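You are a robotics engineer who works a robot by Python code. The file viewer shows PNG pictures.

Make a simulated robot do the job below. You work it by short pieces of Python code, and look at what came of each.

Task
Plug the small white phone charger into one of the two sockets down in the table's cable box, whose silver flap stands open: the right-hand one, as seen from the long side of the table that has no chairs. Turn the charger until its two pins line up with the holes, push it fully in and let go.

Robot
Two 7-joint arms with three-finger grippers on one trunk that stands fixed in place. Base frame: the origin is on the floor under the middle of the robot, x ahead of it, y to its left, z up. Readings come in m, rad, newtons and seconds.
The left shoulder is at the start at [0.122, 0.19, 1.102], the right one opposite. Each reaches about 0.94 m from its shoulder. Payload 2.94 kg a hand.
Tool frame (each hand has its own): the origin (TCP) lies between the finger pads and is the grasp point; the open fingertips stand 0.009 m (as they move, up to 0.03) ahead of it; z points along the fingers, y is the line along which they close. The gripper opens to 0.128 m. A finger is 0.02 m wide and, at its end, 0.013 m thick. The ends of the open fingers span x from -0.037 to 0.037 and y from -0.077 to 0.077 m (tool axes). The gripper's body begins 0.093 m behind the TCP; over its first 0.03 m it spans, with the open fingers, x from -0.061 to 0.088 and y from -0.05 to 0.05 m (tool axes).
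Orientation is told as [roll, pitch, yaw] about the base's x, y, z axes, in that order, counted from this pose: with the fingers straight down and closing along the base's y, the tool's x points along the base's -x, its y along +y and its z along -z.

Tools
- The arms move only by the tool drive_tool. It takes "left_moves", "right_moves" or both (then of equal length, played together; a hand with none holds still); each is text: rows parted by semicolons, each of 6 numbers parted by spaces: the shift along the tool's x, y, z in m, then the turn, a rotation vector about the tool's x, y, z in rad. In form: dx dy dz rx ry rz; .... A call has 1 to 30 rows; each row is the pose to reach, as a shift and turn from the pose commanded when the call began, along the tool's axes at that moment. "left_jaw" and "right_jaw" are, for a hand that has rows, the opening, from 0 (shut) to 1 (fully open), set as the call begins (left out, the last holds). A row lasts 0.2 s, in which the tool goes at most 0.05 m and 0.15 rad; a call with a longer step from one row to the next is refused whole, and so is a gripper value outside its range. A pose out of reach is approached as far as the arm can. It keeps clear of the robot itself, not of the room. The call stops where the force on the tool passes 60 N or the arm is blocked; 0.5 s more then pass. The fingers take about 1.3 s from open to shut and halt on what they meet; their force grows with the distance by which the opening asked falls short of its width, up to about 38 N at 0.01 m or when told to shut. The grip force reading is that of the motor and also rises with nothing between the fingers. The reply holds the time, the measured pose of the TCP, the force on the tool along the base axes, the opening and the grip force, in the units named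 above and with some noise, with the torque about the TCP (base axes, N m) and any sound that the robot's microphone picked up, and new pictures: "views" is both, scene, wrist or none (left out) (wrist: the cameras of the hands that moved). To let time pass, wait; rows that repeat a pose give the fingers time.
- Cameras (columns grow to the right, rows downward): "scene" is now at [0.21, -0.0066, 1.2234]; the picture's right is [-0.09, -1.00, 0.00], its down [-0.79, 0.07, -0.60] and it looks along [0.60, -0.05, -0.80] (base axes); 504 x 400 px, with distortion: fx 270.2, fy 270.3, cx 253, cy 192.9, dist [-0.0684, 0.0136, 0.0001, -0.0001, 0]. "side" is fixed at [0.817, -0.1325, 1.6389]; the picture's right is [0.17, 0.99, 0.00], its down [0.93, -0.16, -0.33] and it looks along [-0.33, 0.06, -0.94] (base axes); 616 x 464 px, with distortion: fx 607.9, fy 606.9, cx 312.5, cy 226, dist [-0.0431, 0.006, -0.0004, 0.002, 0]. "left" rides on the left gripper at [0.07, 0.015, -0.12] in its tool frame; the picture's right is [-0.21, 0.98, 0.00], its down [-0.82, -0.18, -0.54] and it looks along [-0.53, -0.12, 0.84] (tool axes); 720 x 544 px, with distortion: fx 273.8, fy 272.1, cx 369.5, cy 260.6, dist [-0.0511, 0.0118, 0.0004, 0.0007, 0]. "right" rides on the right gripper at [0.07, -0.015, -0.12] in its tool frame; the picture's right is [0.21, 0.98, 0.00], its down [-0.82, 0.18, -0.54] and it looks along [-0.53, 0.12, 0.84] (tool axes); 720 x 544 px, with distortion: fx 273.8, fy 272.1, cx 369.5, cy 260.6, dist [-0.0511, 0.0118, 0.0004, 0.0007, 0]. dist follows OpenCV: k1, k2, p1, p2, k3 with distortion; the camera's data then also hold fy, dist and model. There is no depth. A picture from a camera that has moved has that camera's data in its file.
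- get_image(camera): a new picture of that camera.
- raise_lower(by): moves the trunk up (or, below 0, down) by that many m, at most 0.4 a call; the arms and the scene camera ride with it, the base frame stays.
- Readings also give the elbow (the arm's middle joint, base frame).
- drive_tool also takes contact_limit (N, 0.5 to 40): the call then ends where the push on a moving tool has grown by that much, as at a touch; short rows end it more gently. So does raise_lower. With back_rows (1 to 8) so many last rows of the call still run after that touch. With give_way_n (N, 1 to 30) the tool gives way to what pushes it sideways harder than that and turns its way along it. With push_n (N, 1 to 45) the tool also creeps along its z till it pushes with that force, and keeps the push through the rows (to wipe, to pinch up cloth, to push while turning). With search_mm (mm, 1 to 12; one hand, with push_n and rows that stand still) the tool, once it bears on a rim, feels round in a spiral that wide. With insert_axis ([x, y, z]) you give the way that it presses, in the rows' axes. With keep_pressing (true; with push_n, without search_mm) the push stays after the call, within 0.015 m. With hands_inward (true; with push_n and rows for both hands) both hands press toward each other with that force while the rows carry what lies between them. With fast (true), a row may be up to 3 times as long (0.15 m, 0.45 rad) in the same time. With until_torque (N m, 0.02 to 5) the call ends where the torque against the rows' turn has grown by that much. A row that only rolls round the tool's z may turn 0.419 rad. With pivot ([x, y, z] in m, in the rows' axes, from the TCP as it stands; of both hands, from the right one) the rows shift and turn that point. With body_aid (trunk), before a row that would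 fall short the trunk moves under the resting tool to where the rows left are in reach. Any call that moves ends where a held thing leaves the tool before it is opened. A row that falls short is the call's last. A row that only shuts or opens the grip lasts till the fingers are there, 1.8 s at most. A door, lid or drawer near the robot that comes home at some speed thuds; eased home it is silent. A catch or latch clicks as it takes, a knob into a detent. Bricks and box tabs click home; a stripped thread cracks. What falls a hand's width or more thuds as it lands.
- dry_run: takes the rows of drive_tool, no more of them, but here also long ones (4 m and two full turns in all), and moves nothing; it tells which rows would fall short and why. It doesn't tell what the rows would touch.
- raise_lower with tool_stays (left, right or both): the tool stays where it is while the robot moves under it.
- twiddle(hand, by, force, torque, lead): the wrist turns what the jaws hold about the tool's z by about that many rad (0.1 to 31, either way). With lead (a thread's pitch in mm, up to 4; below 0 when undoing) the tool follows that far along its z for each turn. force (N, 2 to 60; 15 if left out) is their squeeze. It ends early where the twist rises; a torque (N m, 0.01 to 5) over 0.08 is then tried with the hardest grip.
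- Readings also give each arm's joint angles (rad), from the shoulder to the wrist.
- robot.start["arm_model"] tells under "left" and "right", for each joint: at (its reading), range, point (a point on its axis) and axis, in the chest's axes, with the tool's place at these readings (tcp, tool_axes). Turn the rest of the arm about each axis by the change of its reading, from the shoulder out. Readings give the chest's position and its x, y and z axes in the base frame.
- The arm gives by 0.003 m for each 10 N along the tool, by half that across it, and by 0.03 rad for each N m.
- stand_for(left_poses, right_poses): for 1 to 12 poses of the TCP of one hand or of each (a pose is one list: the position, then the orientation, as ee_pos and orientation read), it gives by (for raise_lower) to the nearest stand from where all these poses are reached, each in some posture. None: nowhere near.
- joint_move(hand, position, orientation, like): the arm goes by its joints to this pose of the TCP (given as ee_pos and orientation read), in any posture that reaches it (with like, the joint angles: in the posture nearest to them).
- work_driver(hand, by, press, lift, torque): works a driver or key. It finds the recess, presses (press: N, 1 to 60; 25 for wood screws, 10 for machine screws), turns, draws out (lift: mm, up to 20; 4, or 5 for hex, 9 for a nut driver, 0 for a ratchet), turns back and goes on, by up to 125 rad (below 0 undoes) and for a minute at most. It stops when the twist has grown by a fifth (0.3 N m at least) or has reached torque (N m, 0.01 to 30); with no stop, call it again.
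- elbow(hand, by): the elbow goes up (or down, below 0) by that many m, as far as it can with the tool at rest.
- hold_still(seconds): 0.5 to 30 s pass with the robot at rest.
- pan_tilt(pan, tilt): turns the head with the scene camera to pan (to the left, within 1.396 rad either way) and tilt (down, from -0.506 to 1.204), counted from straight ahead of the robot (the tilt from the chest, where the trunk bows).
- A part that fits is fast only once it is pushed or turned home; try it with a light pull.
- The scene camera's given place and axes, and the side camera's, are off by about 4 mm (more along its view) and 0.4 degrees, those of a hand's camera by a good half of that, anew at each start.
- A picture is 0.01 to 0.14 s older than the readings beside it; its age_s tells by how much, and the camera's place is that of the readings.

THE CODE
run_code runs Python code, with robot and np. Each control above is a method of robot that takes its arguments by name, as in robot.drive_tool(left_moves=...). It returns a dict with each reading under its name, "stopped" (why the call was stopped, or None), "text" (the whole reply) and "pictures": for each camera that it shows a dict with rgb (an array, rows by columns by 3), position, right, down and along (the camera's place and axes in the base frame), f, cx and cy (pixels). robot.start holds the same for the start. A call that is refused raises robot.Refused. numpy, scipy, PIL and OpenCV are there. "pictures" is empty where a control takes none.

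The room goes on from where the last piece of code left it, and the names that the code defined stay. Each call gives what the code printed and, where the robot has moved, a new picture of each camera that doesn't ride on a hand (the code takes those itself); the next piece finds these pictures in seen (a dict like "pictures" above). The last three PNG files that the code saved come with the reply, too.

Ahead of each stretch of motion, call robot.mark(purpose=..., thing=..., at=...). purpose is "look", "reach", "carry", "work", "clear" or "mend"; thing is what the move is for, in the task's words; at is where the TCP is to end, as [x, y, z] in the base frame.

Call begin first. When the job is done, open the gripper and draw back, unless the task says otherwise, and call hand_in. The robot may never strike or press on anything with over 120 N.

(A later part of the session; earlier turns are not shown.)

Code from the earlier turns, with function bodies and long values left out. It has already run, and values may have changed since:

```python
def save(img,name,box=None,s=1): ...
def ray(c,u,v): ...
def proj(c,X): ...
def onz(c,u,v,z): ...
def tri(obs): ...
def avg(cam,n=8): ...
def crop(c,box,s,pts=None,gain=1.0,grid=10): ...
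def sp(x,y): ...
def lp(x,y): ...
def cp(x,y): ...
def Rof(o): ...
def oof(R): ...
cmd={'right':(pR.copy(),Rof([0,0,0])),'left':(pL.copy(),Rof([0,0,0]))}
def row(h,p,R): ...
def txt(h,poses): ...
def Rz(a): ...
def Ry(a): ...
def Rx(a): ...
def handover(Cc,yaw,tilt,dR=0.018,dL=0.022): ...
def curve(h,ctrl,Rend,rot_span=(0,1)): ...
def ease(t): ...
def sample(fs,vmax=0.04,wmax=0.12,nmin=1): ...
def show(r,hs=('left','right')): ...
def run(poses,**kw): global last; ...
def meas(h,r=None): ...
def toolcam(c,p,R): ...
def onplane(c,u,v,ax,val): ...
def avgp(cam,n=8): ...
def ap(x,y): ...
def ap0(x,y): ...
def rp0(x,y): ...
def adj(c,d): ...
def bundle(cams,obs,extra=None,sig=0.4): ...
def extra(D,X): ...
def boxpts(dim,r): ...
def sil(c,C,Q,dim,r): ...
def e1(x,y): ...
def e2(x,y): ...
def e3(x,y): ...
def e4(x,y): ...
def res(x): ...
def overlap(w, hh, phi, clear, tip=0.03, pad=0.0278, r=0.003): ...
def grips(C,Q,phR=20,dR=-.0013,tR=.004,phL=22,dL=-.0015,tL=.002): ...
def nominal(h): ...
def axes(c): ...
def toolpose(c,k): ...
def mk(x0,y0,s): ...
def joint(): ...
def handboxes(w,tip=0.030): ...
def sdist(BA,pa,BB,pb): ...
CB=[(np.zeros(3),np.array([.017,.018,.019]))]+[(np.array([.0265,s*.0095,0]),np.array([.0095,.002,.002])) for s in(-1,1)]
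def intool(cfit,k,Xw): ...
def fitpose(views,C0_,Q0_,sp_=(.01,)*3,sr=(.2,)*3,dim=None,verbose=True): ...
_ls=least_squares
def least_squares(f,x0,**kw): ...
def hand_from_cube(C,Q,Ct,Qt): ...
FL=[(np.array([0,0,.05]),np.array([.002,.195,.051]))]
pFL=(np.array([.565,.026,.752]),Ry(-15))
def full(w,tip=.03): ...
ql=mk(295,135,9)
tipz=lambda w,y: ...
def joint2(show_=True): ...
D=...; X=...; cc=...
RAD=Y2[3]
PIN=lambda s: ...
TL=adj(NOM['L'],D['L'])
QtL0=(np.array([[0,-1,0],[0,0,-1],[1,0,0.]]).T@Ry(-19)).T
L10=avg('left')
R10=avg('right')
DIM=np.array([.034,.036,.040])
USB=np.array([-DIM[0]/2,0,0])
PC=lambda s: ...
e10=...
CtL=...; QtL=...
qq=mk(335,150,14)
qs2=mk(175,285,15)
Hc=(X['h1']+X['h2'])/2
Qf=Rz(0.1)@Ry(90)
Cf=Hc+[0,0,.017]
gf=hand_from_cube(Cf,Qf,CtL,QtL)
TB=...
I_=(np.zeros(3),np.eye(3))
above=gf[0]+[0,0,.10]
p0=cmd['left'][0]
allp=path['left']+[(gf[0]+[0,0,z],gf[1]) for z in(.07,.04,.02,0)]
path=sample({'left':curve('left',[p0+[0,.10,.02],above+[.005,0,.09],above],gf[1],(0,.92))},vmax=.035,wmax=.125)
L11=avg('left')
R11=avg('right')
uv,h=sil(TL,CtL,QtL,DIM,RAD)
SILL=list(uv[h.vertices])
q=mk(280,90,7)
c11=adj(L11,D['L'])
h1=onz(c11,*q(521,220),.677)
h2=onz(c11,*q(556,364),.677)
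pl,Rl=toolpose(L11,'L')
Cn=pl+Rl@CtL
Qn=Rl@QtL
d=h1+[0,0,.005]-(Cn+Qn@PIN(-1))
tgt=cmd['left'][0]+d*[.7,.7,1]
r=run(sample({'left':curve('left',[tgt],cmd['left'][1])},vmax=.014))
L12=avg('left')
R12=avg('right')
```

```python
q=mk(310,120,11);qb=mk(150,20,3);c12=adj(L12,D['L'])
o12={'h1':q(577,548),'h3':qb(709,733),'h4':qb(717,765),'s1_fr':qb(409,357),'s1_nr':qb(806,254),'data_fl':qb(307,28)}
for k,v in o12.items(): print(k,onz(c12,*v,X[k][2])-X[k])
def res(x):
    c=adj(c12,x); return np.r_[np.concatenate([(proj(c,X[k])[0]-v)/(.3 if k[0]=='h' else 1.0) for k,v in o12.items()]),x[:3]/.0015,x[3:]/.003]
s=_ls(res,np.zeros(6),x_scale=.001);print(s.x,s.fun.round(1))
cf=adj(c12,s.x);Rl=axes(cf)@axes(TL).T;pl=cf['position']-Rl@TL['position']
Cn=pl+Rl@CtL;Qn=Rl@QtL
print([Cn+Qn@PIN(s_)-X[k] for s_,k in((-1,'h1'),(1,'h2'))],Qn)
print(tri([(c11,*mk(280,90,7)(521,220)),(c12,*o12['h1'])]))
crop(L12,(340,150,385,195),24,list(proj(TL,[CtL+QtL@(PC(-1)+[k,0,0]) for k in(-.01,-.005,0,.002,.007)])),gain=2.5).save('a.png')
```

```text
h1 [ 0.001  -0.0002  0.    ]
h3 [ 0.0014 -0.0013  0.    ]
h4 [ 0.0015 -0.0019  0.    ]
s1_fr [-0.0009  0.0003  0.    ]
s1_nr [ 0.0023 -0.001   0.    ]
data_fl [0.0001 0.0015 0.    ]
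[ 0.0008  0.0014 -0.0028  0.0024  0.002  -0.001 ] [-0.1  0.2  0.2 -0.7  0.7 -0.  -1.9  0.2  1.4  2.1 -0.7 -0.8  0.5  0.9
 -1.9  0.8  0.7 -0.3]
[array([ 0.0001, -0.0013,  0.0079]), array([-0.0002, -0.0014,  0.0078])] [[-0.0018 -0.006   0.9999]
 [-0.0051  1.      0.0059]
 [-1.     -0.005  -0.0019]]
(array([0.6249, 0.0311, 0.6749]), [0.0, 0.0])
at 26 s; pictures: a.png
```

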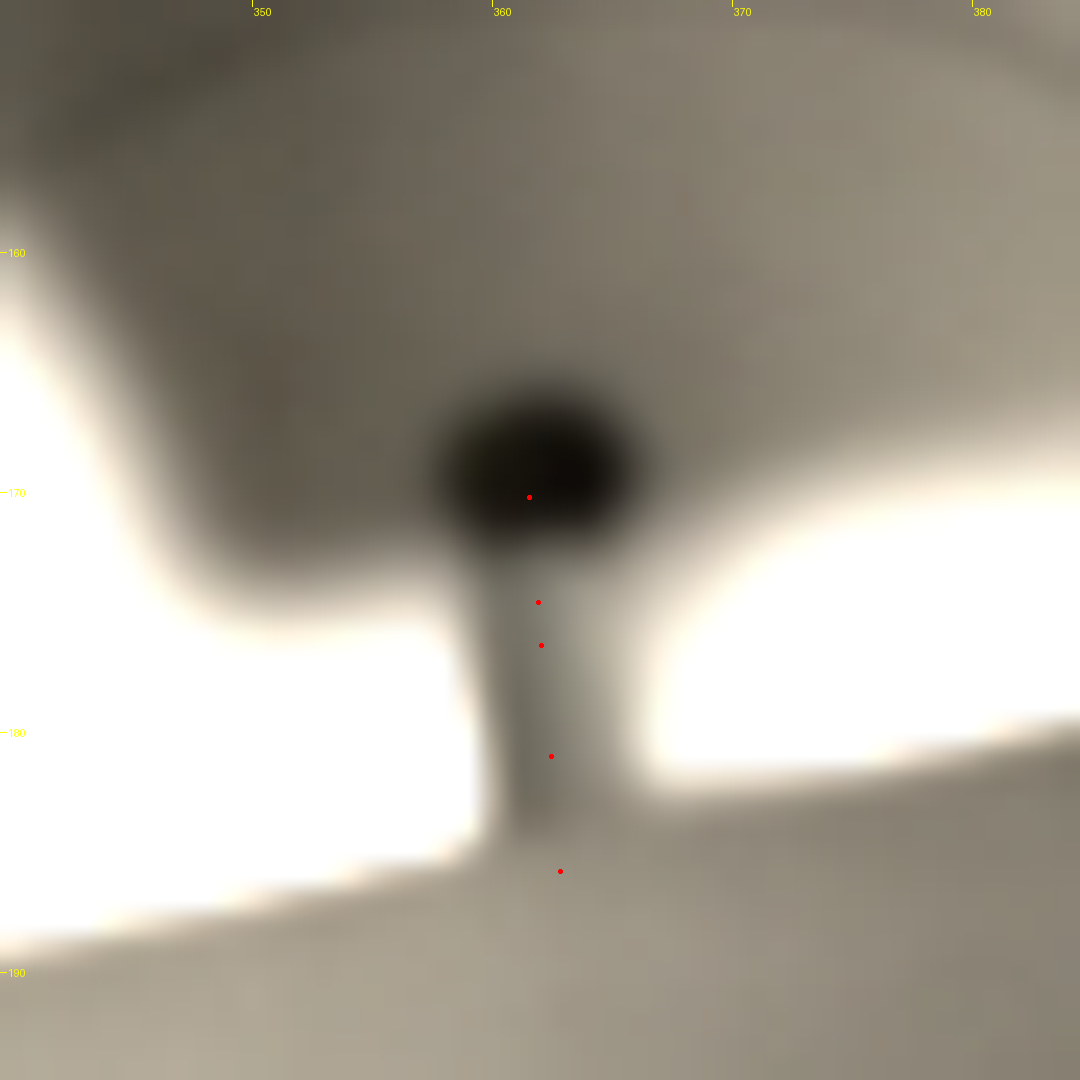

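```python
pc,Rc=cmd['left'];Rn=Rz(-.15)@Rc
robot.mark(purpose='work',thing='small white phone charger',at=list(pc+[0,.0007,-.026]))
r=run({'left':[(pc+[-.0001,.0007,-z],Rn) for z in(.003,.005,.007,.009,.0105,.012)]},contact_limit=5)
L13=avg('left');R13=avg('right')
crop(L13,(310,120,420,270),8,SILL,gain=1.8).save('a.png')
crop(L13,(340,150,385,195),24,list(proj(TL,[CtL+QtL@(PC(-1)+[k,0,0]) for k in(-.01,-.005,0,.002,.007)])),gain=2.5).save('b.png')
crop(R13,(335,85,415,160),14,gain=1.8,grid=10).save('c.png')
```

```text
t 27.6 stopped: None
left ee_pos=[0.625, 0.0302, 0.7359] orientation=[0.0, -0.341, 1.577] wrist_force=[0.1, 1.2, 1.7] moment=[0.08, -0.01, 0.0] gripper_width=0.0401 grasp_force=36.9 joint angles=[1.96, 0.654, -1.499, 1.403, -1.777, 1.632, -0.353]
  | left joints allow a turn about the tool's z of: [2.618, -3.491]
  | chest position: [0.0723, 0.0005, 1.0999]
at 28 s; pictures: scene, side, a.png, b.png, c.png
```

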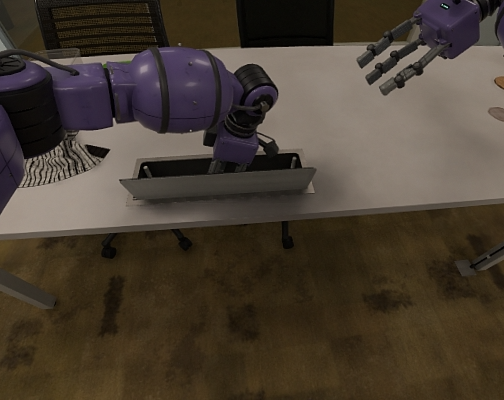

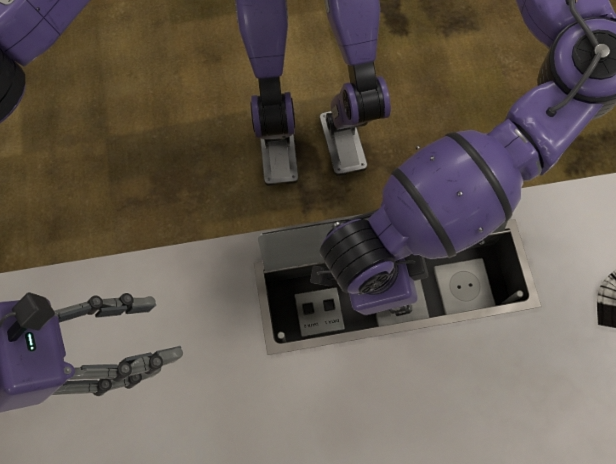

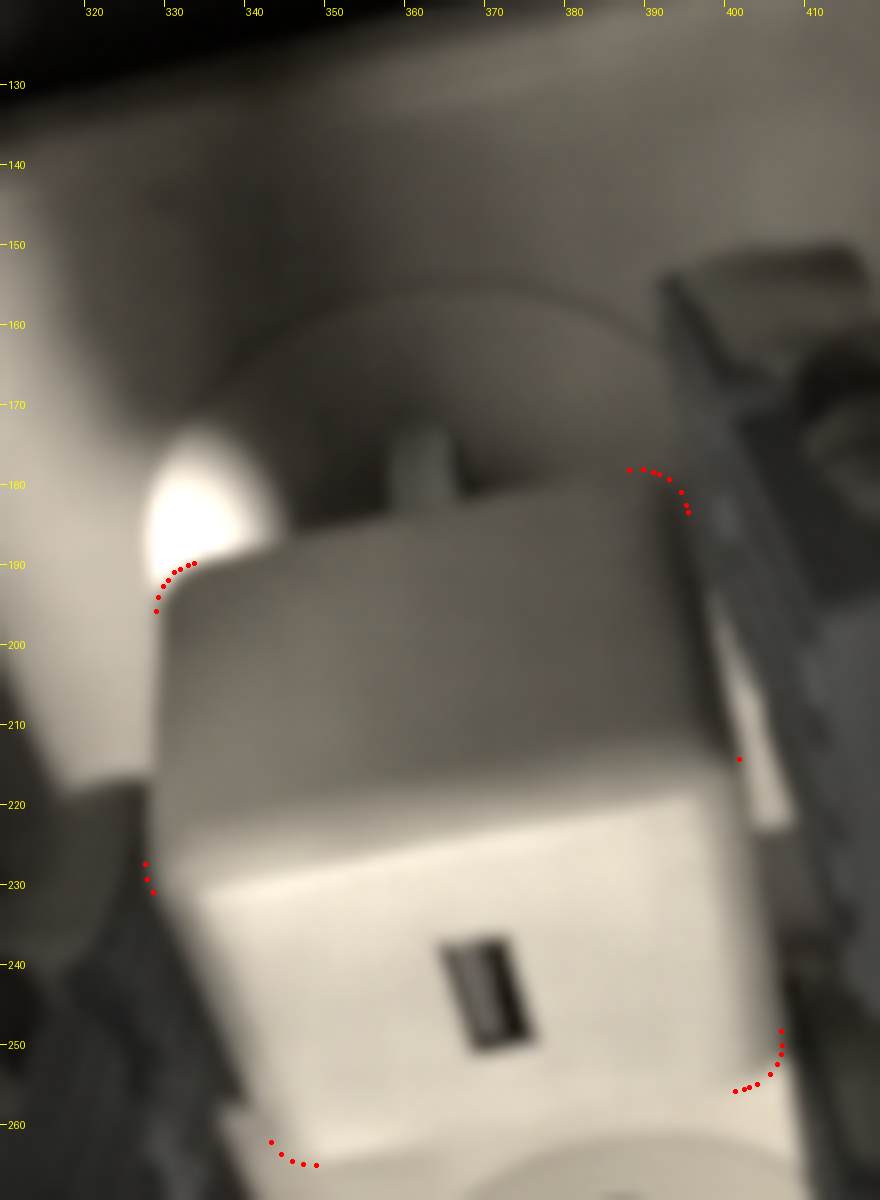

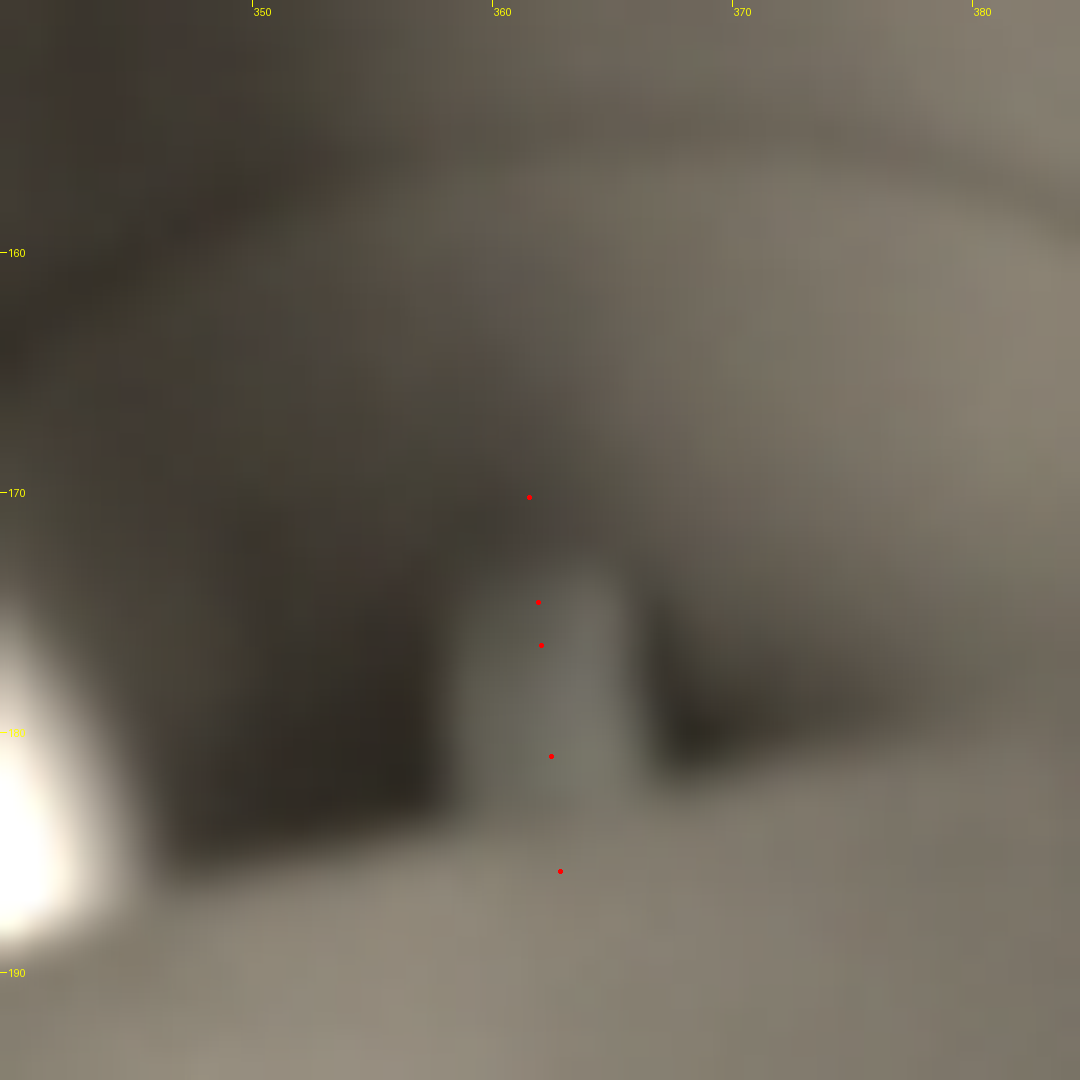

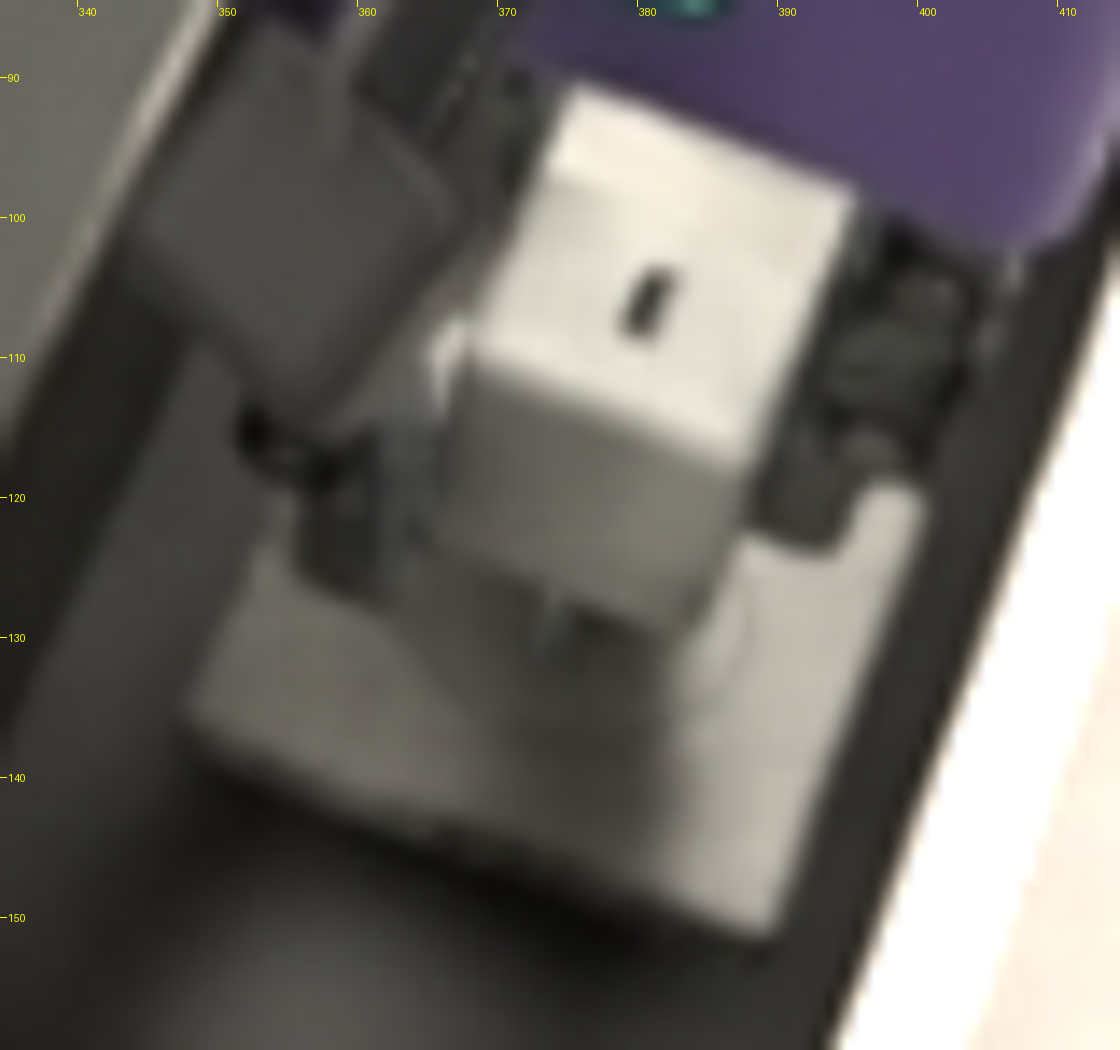

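```python
pc,Rc=cmd['left']
r=run({'left':[(pc+[0,.0004,-z],Rc) for z in np.arange(.002,.0141,.002)]},contact_limit=18)
L14=avg('left');R14=avg('right');print(cmd['left'][0])
crop(L14,(310,120,420,270),8,SILL,gain=1.8).save('a.png')
crop(R14,(335,85,415,160),14,gain=1.8,grid=10).save('c.png')
```

```text
t 29.3 stopped: None
left ee_pos=[0.625, 0.0308, 0.7252] orientation=[0.0, -0.346, 1.577] wrist_force=[-0.6, 2.7, 6.9] moment=[0.21, 0.05, -0.04] gripper_width=0.0401 grasp_force=37.7 joint angles=[1.946, 0.641, -1.508, 1.386, -1.791, 1.621, -0.356]
  | left joints allow a turn about the tool's z of: [2.618, -3.491]
  | chest position: [0.0715, 0.0001, 1.0996]
[0.6254 0.0315 0.7213]
at 29 s; pictures: scene, side, a.png, c.png
```

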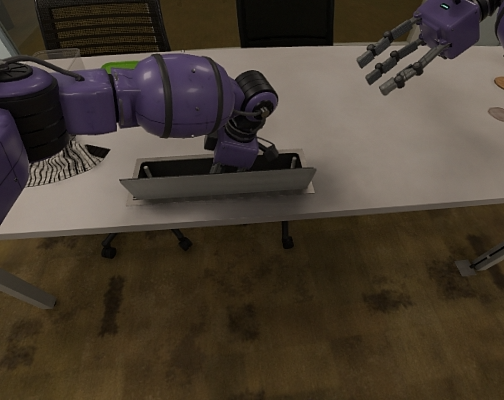

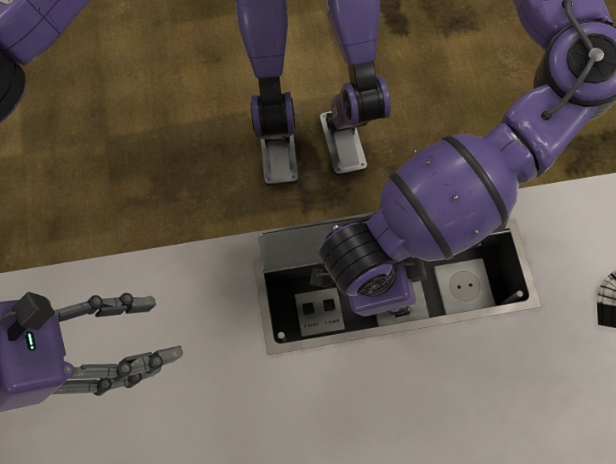

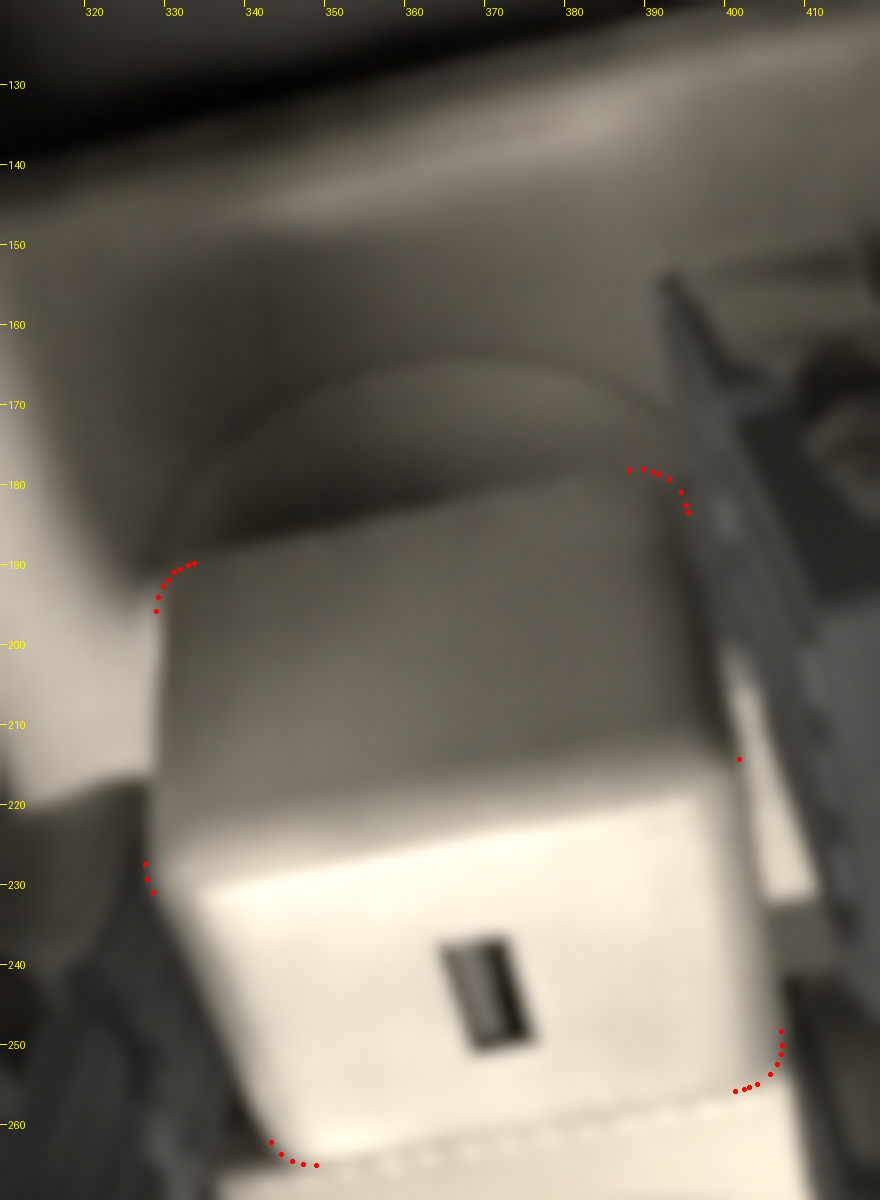

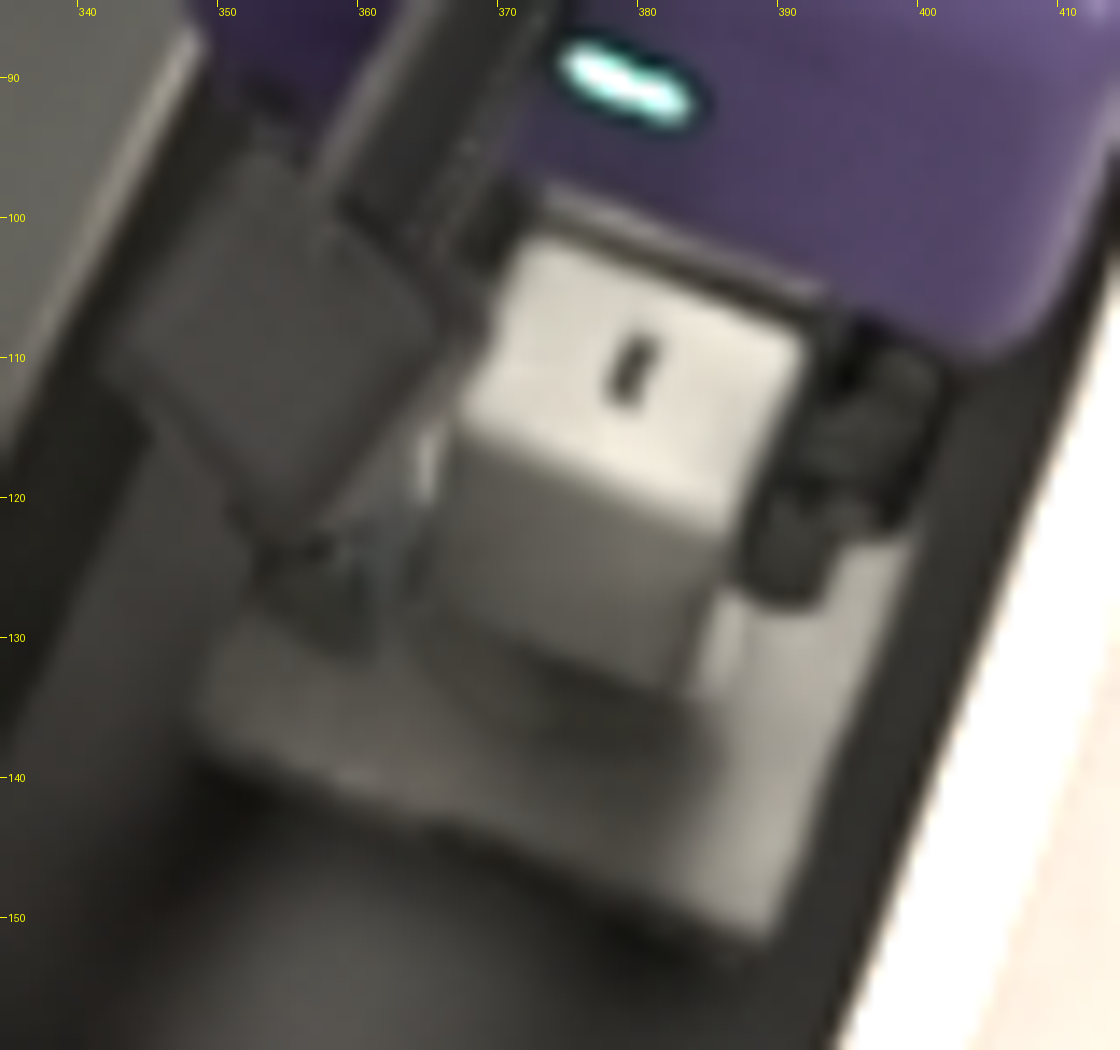

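```python
pc,Rc=cmd['left']
r=run({'left':[(pc+[0,.001*min(1,z/.006),-z],Rc) for z in np.arange(.002,.0121,.002)]},contact_limit=22)
L15=avg('left');R15=avg('right');print(cmd['left'][0])
crop(L15,(310,120,420,270),8,SILL,gain=1.8).save('a.png')
crop(L15,(150,20,600,380),3,gain=1.5,grid=50).save('b.png')
crop(R15,(335,85,415,160),14,gain=1.8,grid=10).save('c.png')
for L in(L12,L13,L14,L15):
    pl,Rl=toolpose(L,'L');print(pl+Rl@CtL-[0,0,.017])
```

```text
t 30.7 stopped: None
left ee_pos=[0.6249, 0.0311, 0.7191] orientation=[0.0, -0.348, 1.577] wrist_force=[-1.6, 3.9, 21.5] moment=[0.25, 0.16, -0.08] gripper_width=0.0401 grasp_force=37.3 joint angles=[1.937, 0.634, -1.511, 1.374, -1.798, 1.613, -0.36]
  | left joints allow a turn about the tool's z of: [2.618, -3.491]
  | chest position: [0.0708, 0.0006, 1.1006]
  | heard: snap
[0.6254 0.0325 0.7093]
[0.6251 0.0398 0.7013]
[0.6258 0.041  0.6921]
[0.6263 0.0407 0.6809]
[0.6258 0.0409 0.6748]
at 31 s; pictures: scene, side, a.png, b.png, c.png
```

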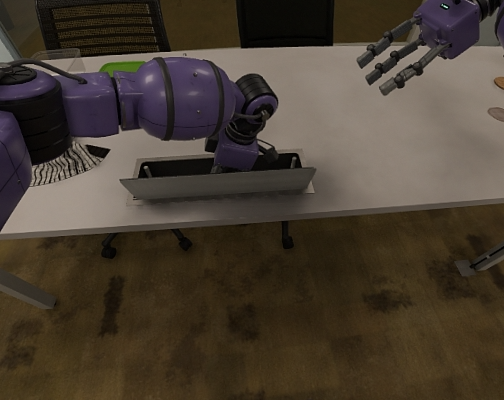

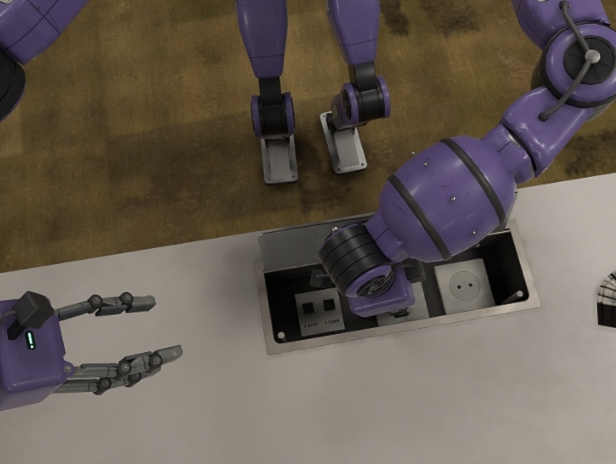

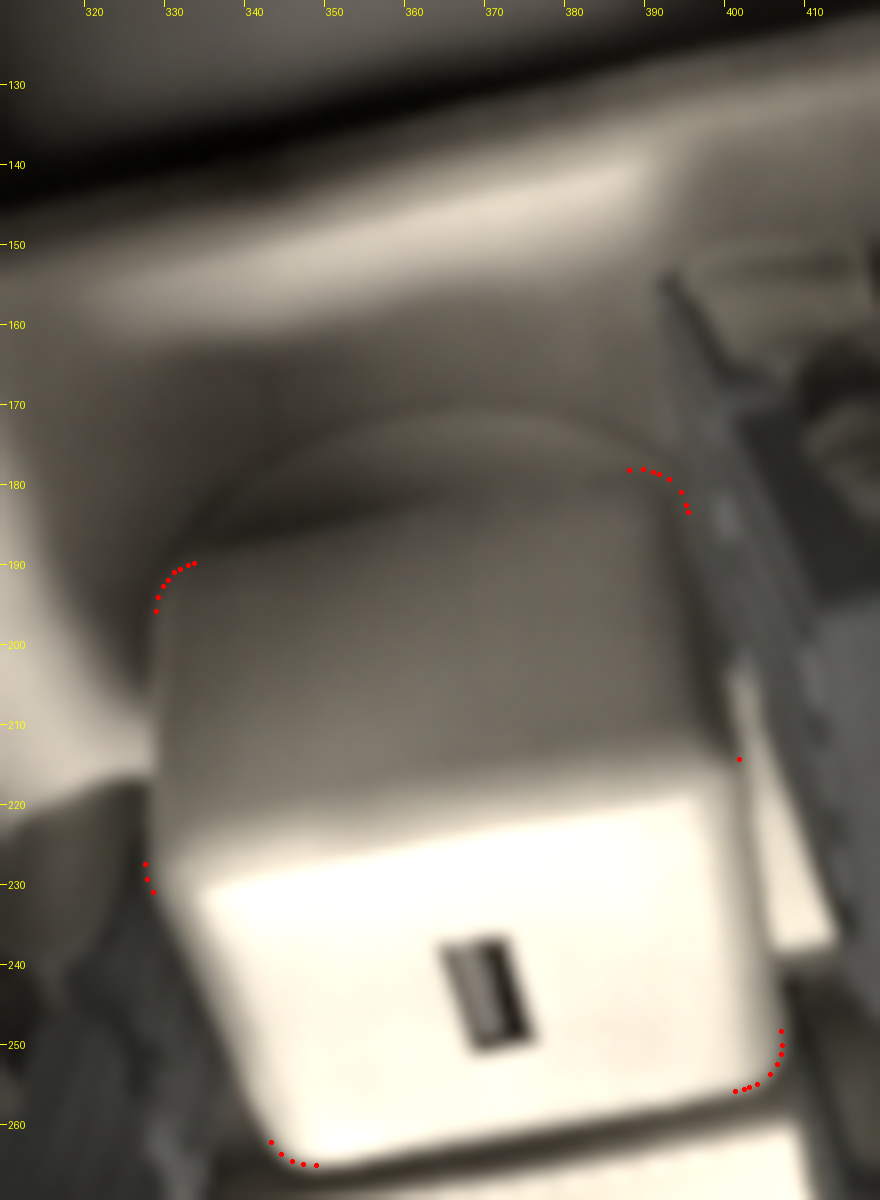

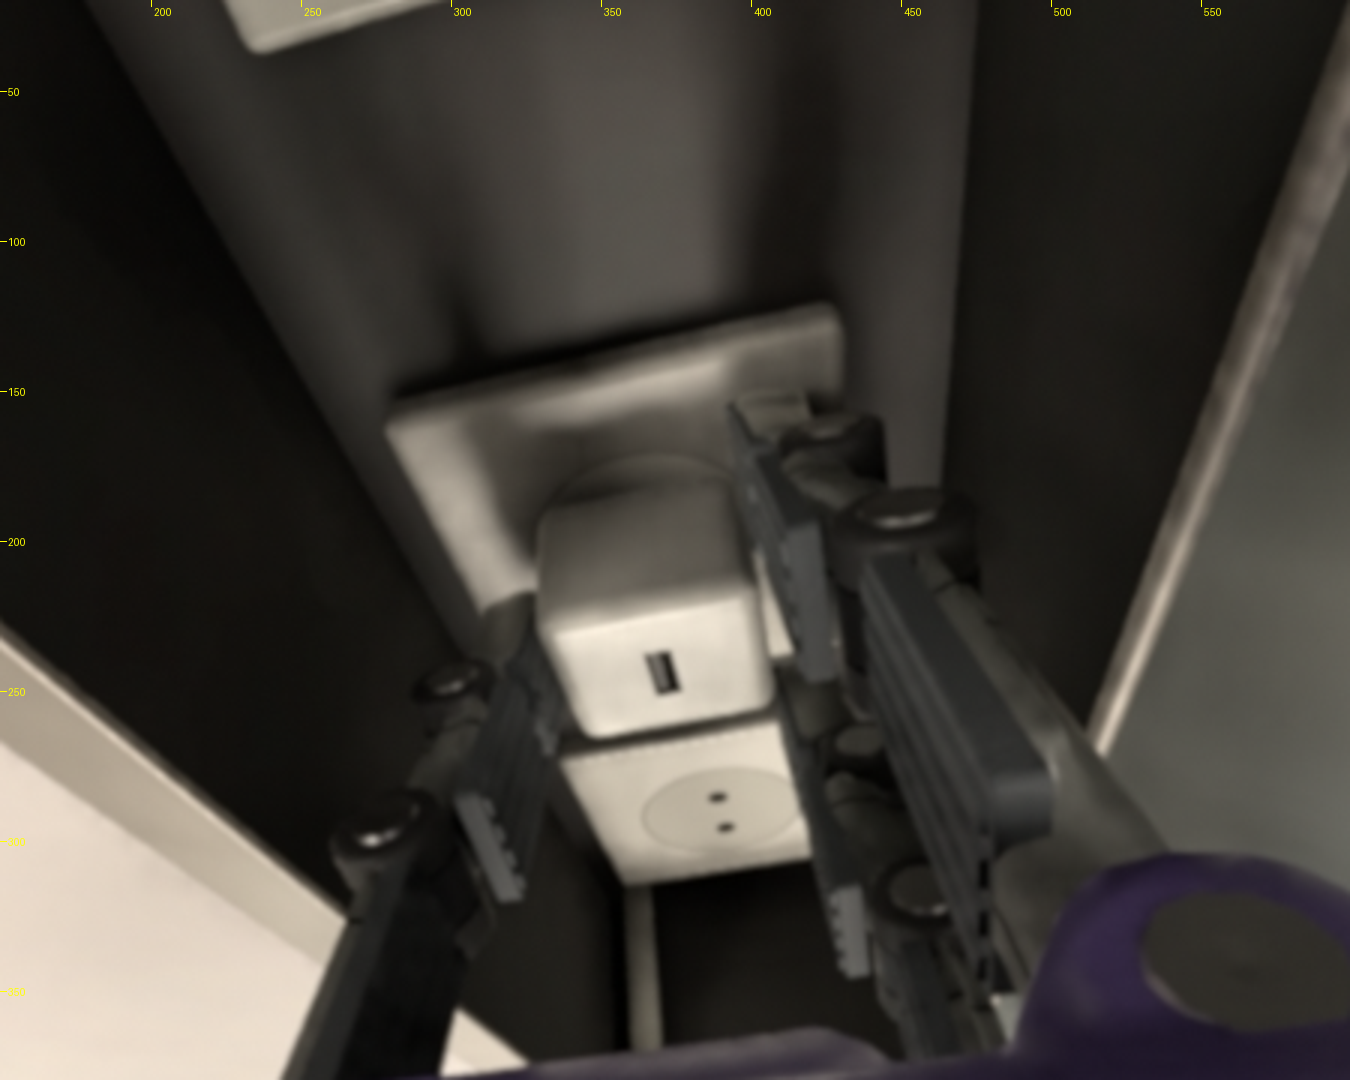

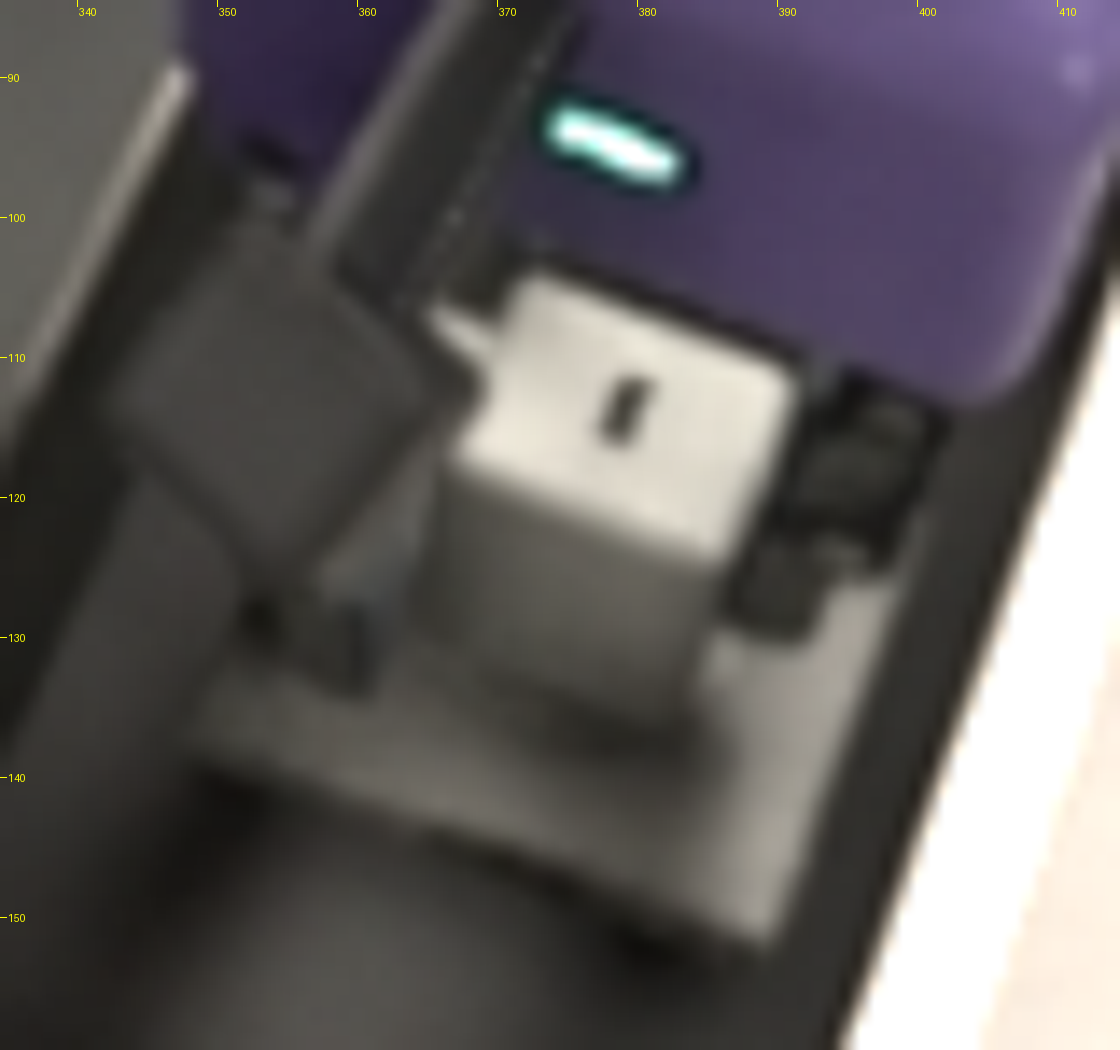

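```python
q=mk(310,120,11)
rr=[np.linalg.norm((onz(cf,*q(*p),.677)-Hc)[:2]) for p in [(400,372),(500,330),(640,316),(780,342),(860,385)]];print(np.round(rr,4))
q=mk(310,120,8)
cube_cam=toolcam(TL,CtL,QtL)
for gap in(0,.001,.002):
    print(gap,np.round([np.linalg.norm(onplane(cube_cam,*q(*p),0,.017+gap)[1:]) for p in [(300,443),(400,412),(500,406),(600,423),(660,449)]],4))
pc,Rc=cmd['left']
robot.mark(purpose='work',thing='small white phone charger',at=[.625,.031,.7195])
r=run({'left':[(pc+[-.0003,0,z],Rc) for z in(.004,.008,.0105,.012,.012,.012)]})
L16=avg('left')
crop(L16,(310,120,420,270),8,SILL,gain=1.8).save('a.png')
crop(L16,(150,20,600,380),3,gain=1.5,grid=50).save('b.png')
```

```text
[0.0247 0.0248 0.0248 0.025  0.0249]
0 [0.0252 0.0251 0.0252 0.0255 0.0256]
0.001 [0.0246 0.0245 0.0245 0.0249 0.0252]
0.002 [0.024  0.0238 0.0239 0.0244 0.0247]
t 32.0 stopped: None
left ee_pos=[0.6246, 0.0316, 0.7192] orientation=[-0.005, -0.339, 1.576] wrist_force=[2.5, -0.4, -6.4] moment=[0.06, -0.12, -0.05] gripper_width=0.0401 grasp_force=37.0 joint angles=[1.937, 0.646, -1.51, 1.395, -1.799, 1.606, -0.349]
  | left joints allow a turn about the tool's z of: [2.618, -3.491]
  | chest position: [0.0726, 0.0008, 1.0993]
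at 32 s; pictures: scene, side, a.png, b.png
```

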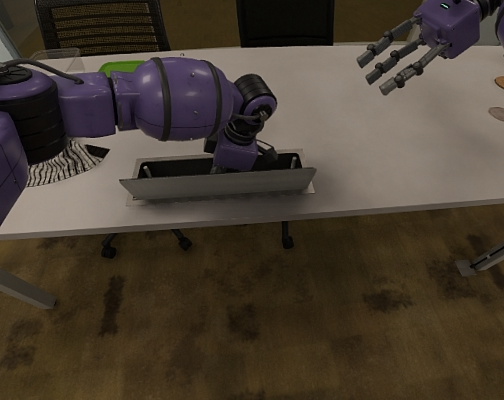

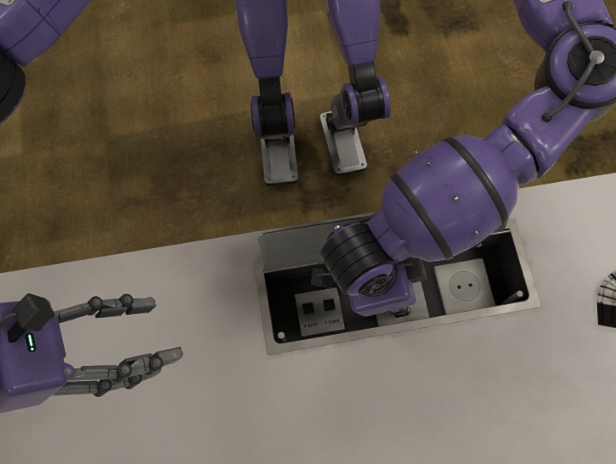

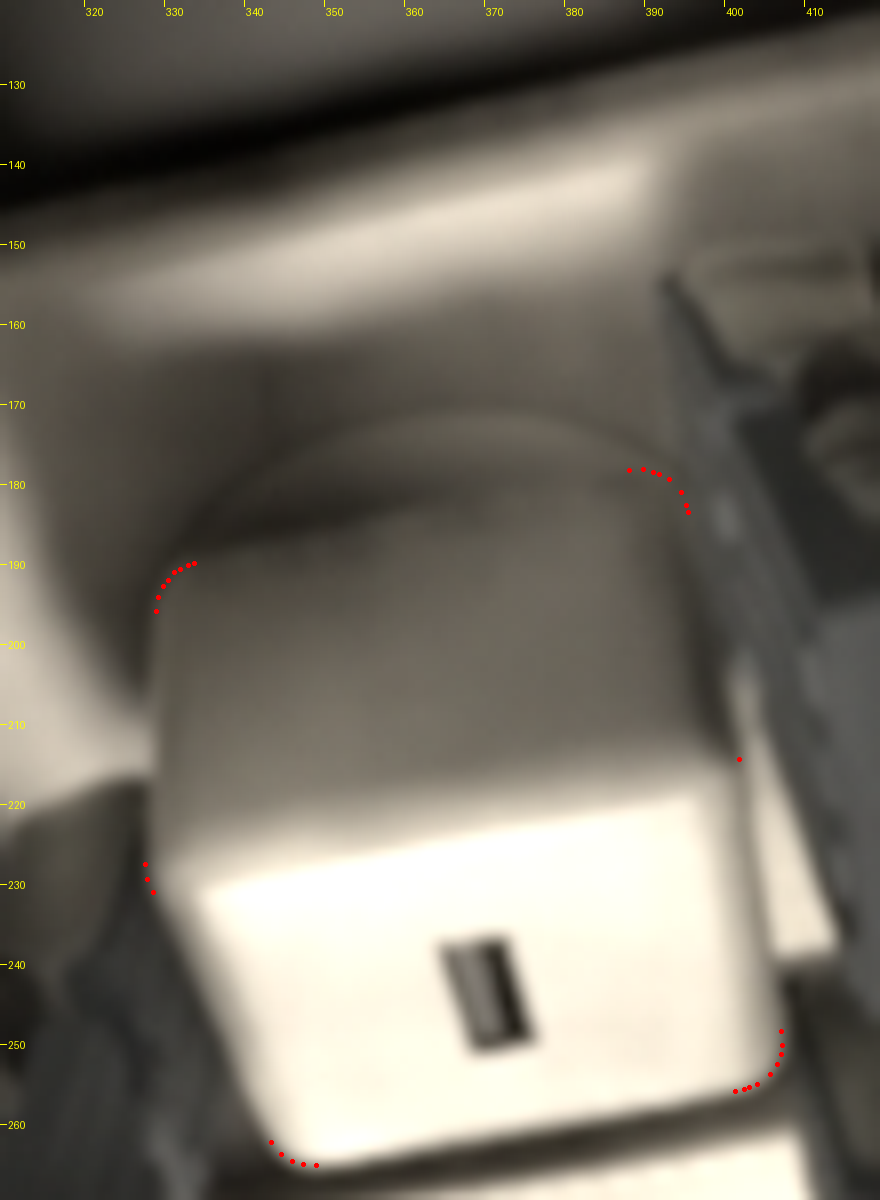

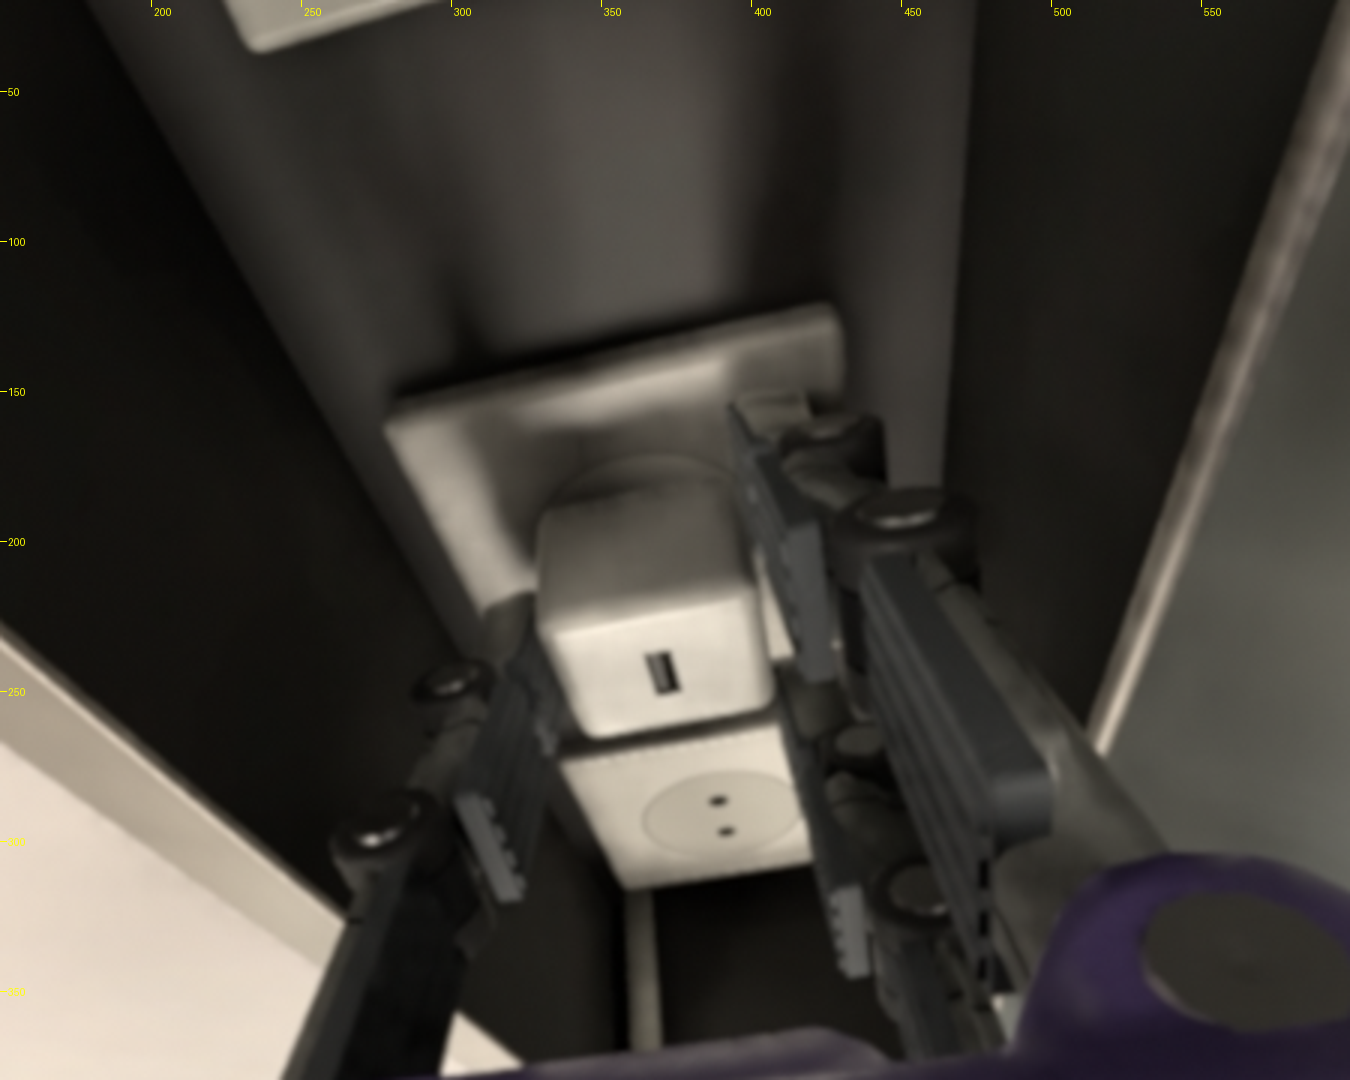

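```python
pc,Rc=cmd['left'];p1=np.array([.6252,.0322,.7205]);up=np.array([.628,.032,.885]);end=np.array([.64,.06,.95]);Rend=Rx(-12)@Rc
print(robot.dry_run(left_moves=txt('left',[(up,Rc),(end,Rend)]))['text'],oof(Rend))
robot.mark(purpose='clear',thing='small white phone charger',at=list(end))
r=run({'left':[(p1,Rc)]},left_jaw=0.051/0.128)
if not r['stopped'] and r['left_gripper_width']>0.047 and np.linalg.norm(r['left_wrist_force'])<3:
    r=run(sample({'left':curve('left',[p1+[0,0,.07],up],Rc)},vmax=.03))
    if not r['stopped']:
        r=run(sample({'left':curve('left',[up+[0,0,.035],end],Rend)},vmax=.018),left_jaw=1.0)
L17=avg('left');R17=avg('right');S17=avg('side')
crop(L17,(240,0,500,280),4,gain=1.4,grid=50).save('a.png')
crop(R17,(335,85,415,160),14,gain=1.5,grid=10).save('b.png')
crop(S17,(245,180,555,365),5,gain=1.4,grid=20).save('c.png')
```

```text
every row is in reach [-0.0003 -0.1302  1.5721]
t 33.2 stopped: None
left ee_pos=[0.6238, 0.0319, 0.7193] orientation=[-0.005, -0.339, 1.576] wrist_force=[0.1, -0.1, -0.8] moment=[-0.01, 0.03, 0.02] gripper_width=0.0509 grasp_force=0.1 joint angles=[1.939, 0.646, -1.508, 1.393, -1.798, 1.607, -0.353]
  | left joints allow a turn about the tool's z of: [2.618, -3.491]
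  | chest position: [0.0719, -0.0004, 1.0997]
t 35.3 stopped: None
left ee_pos=[0.6277, 0.0317, 0.883] orientation=[-0.005, -0.337, 1.576] wrist_force=[0.4, -0.7, 0.6] moment=[-0.01, 0.03, 0.04] gripper_width=0.0509 grasp_force=0.1 joint angles=[2.066, 0.73, -1.265, 1.492, -1.707, 1.915, -0.37]
  | left joints allow a turn about the tool's z of: [0.698, -3.316]
  | chest position: [0.0719, 0.0007, 1.099]
t 36.7 stopped: None
left ee_pos=[0.6386, 0.0605, 0.9492] orientation=[0.002, -0.131, 1.568] wrist_force=[0.2, 0.2, -0.6] moment=[0.04, 0.03, -0.04] gripper_width=0.1274 grasp_force=0.1 joint angles=[2.077, 0.89, -1.121, 1.536, -1.593, 1.871, -0.469]
  | left joints allow a turn about the tool's z of: [2.443, -3.491]
  | chest position: [0.0718, 0.0009, 1.0991]
at 37 s; pictures: scene, side, a.png, b.png, c.png
```

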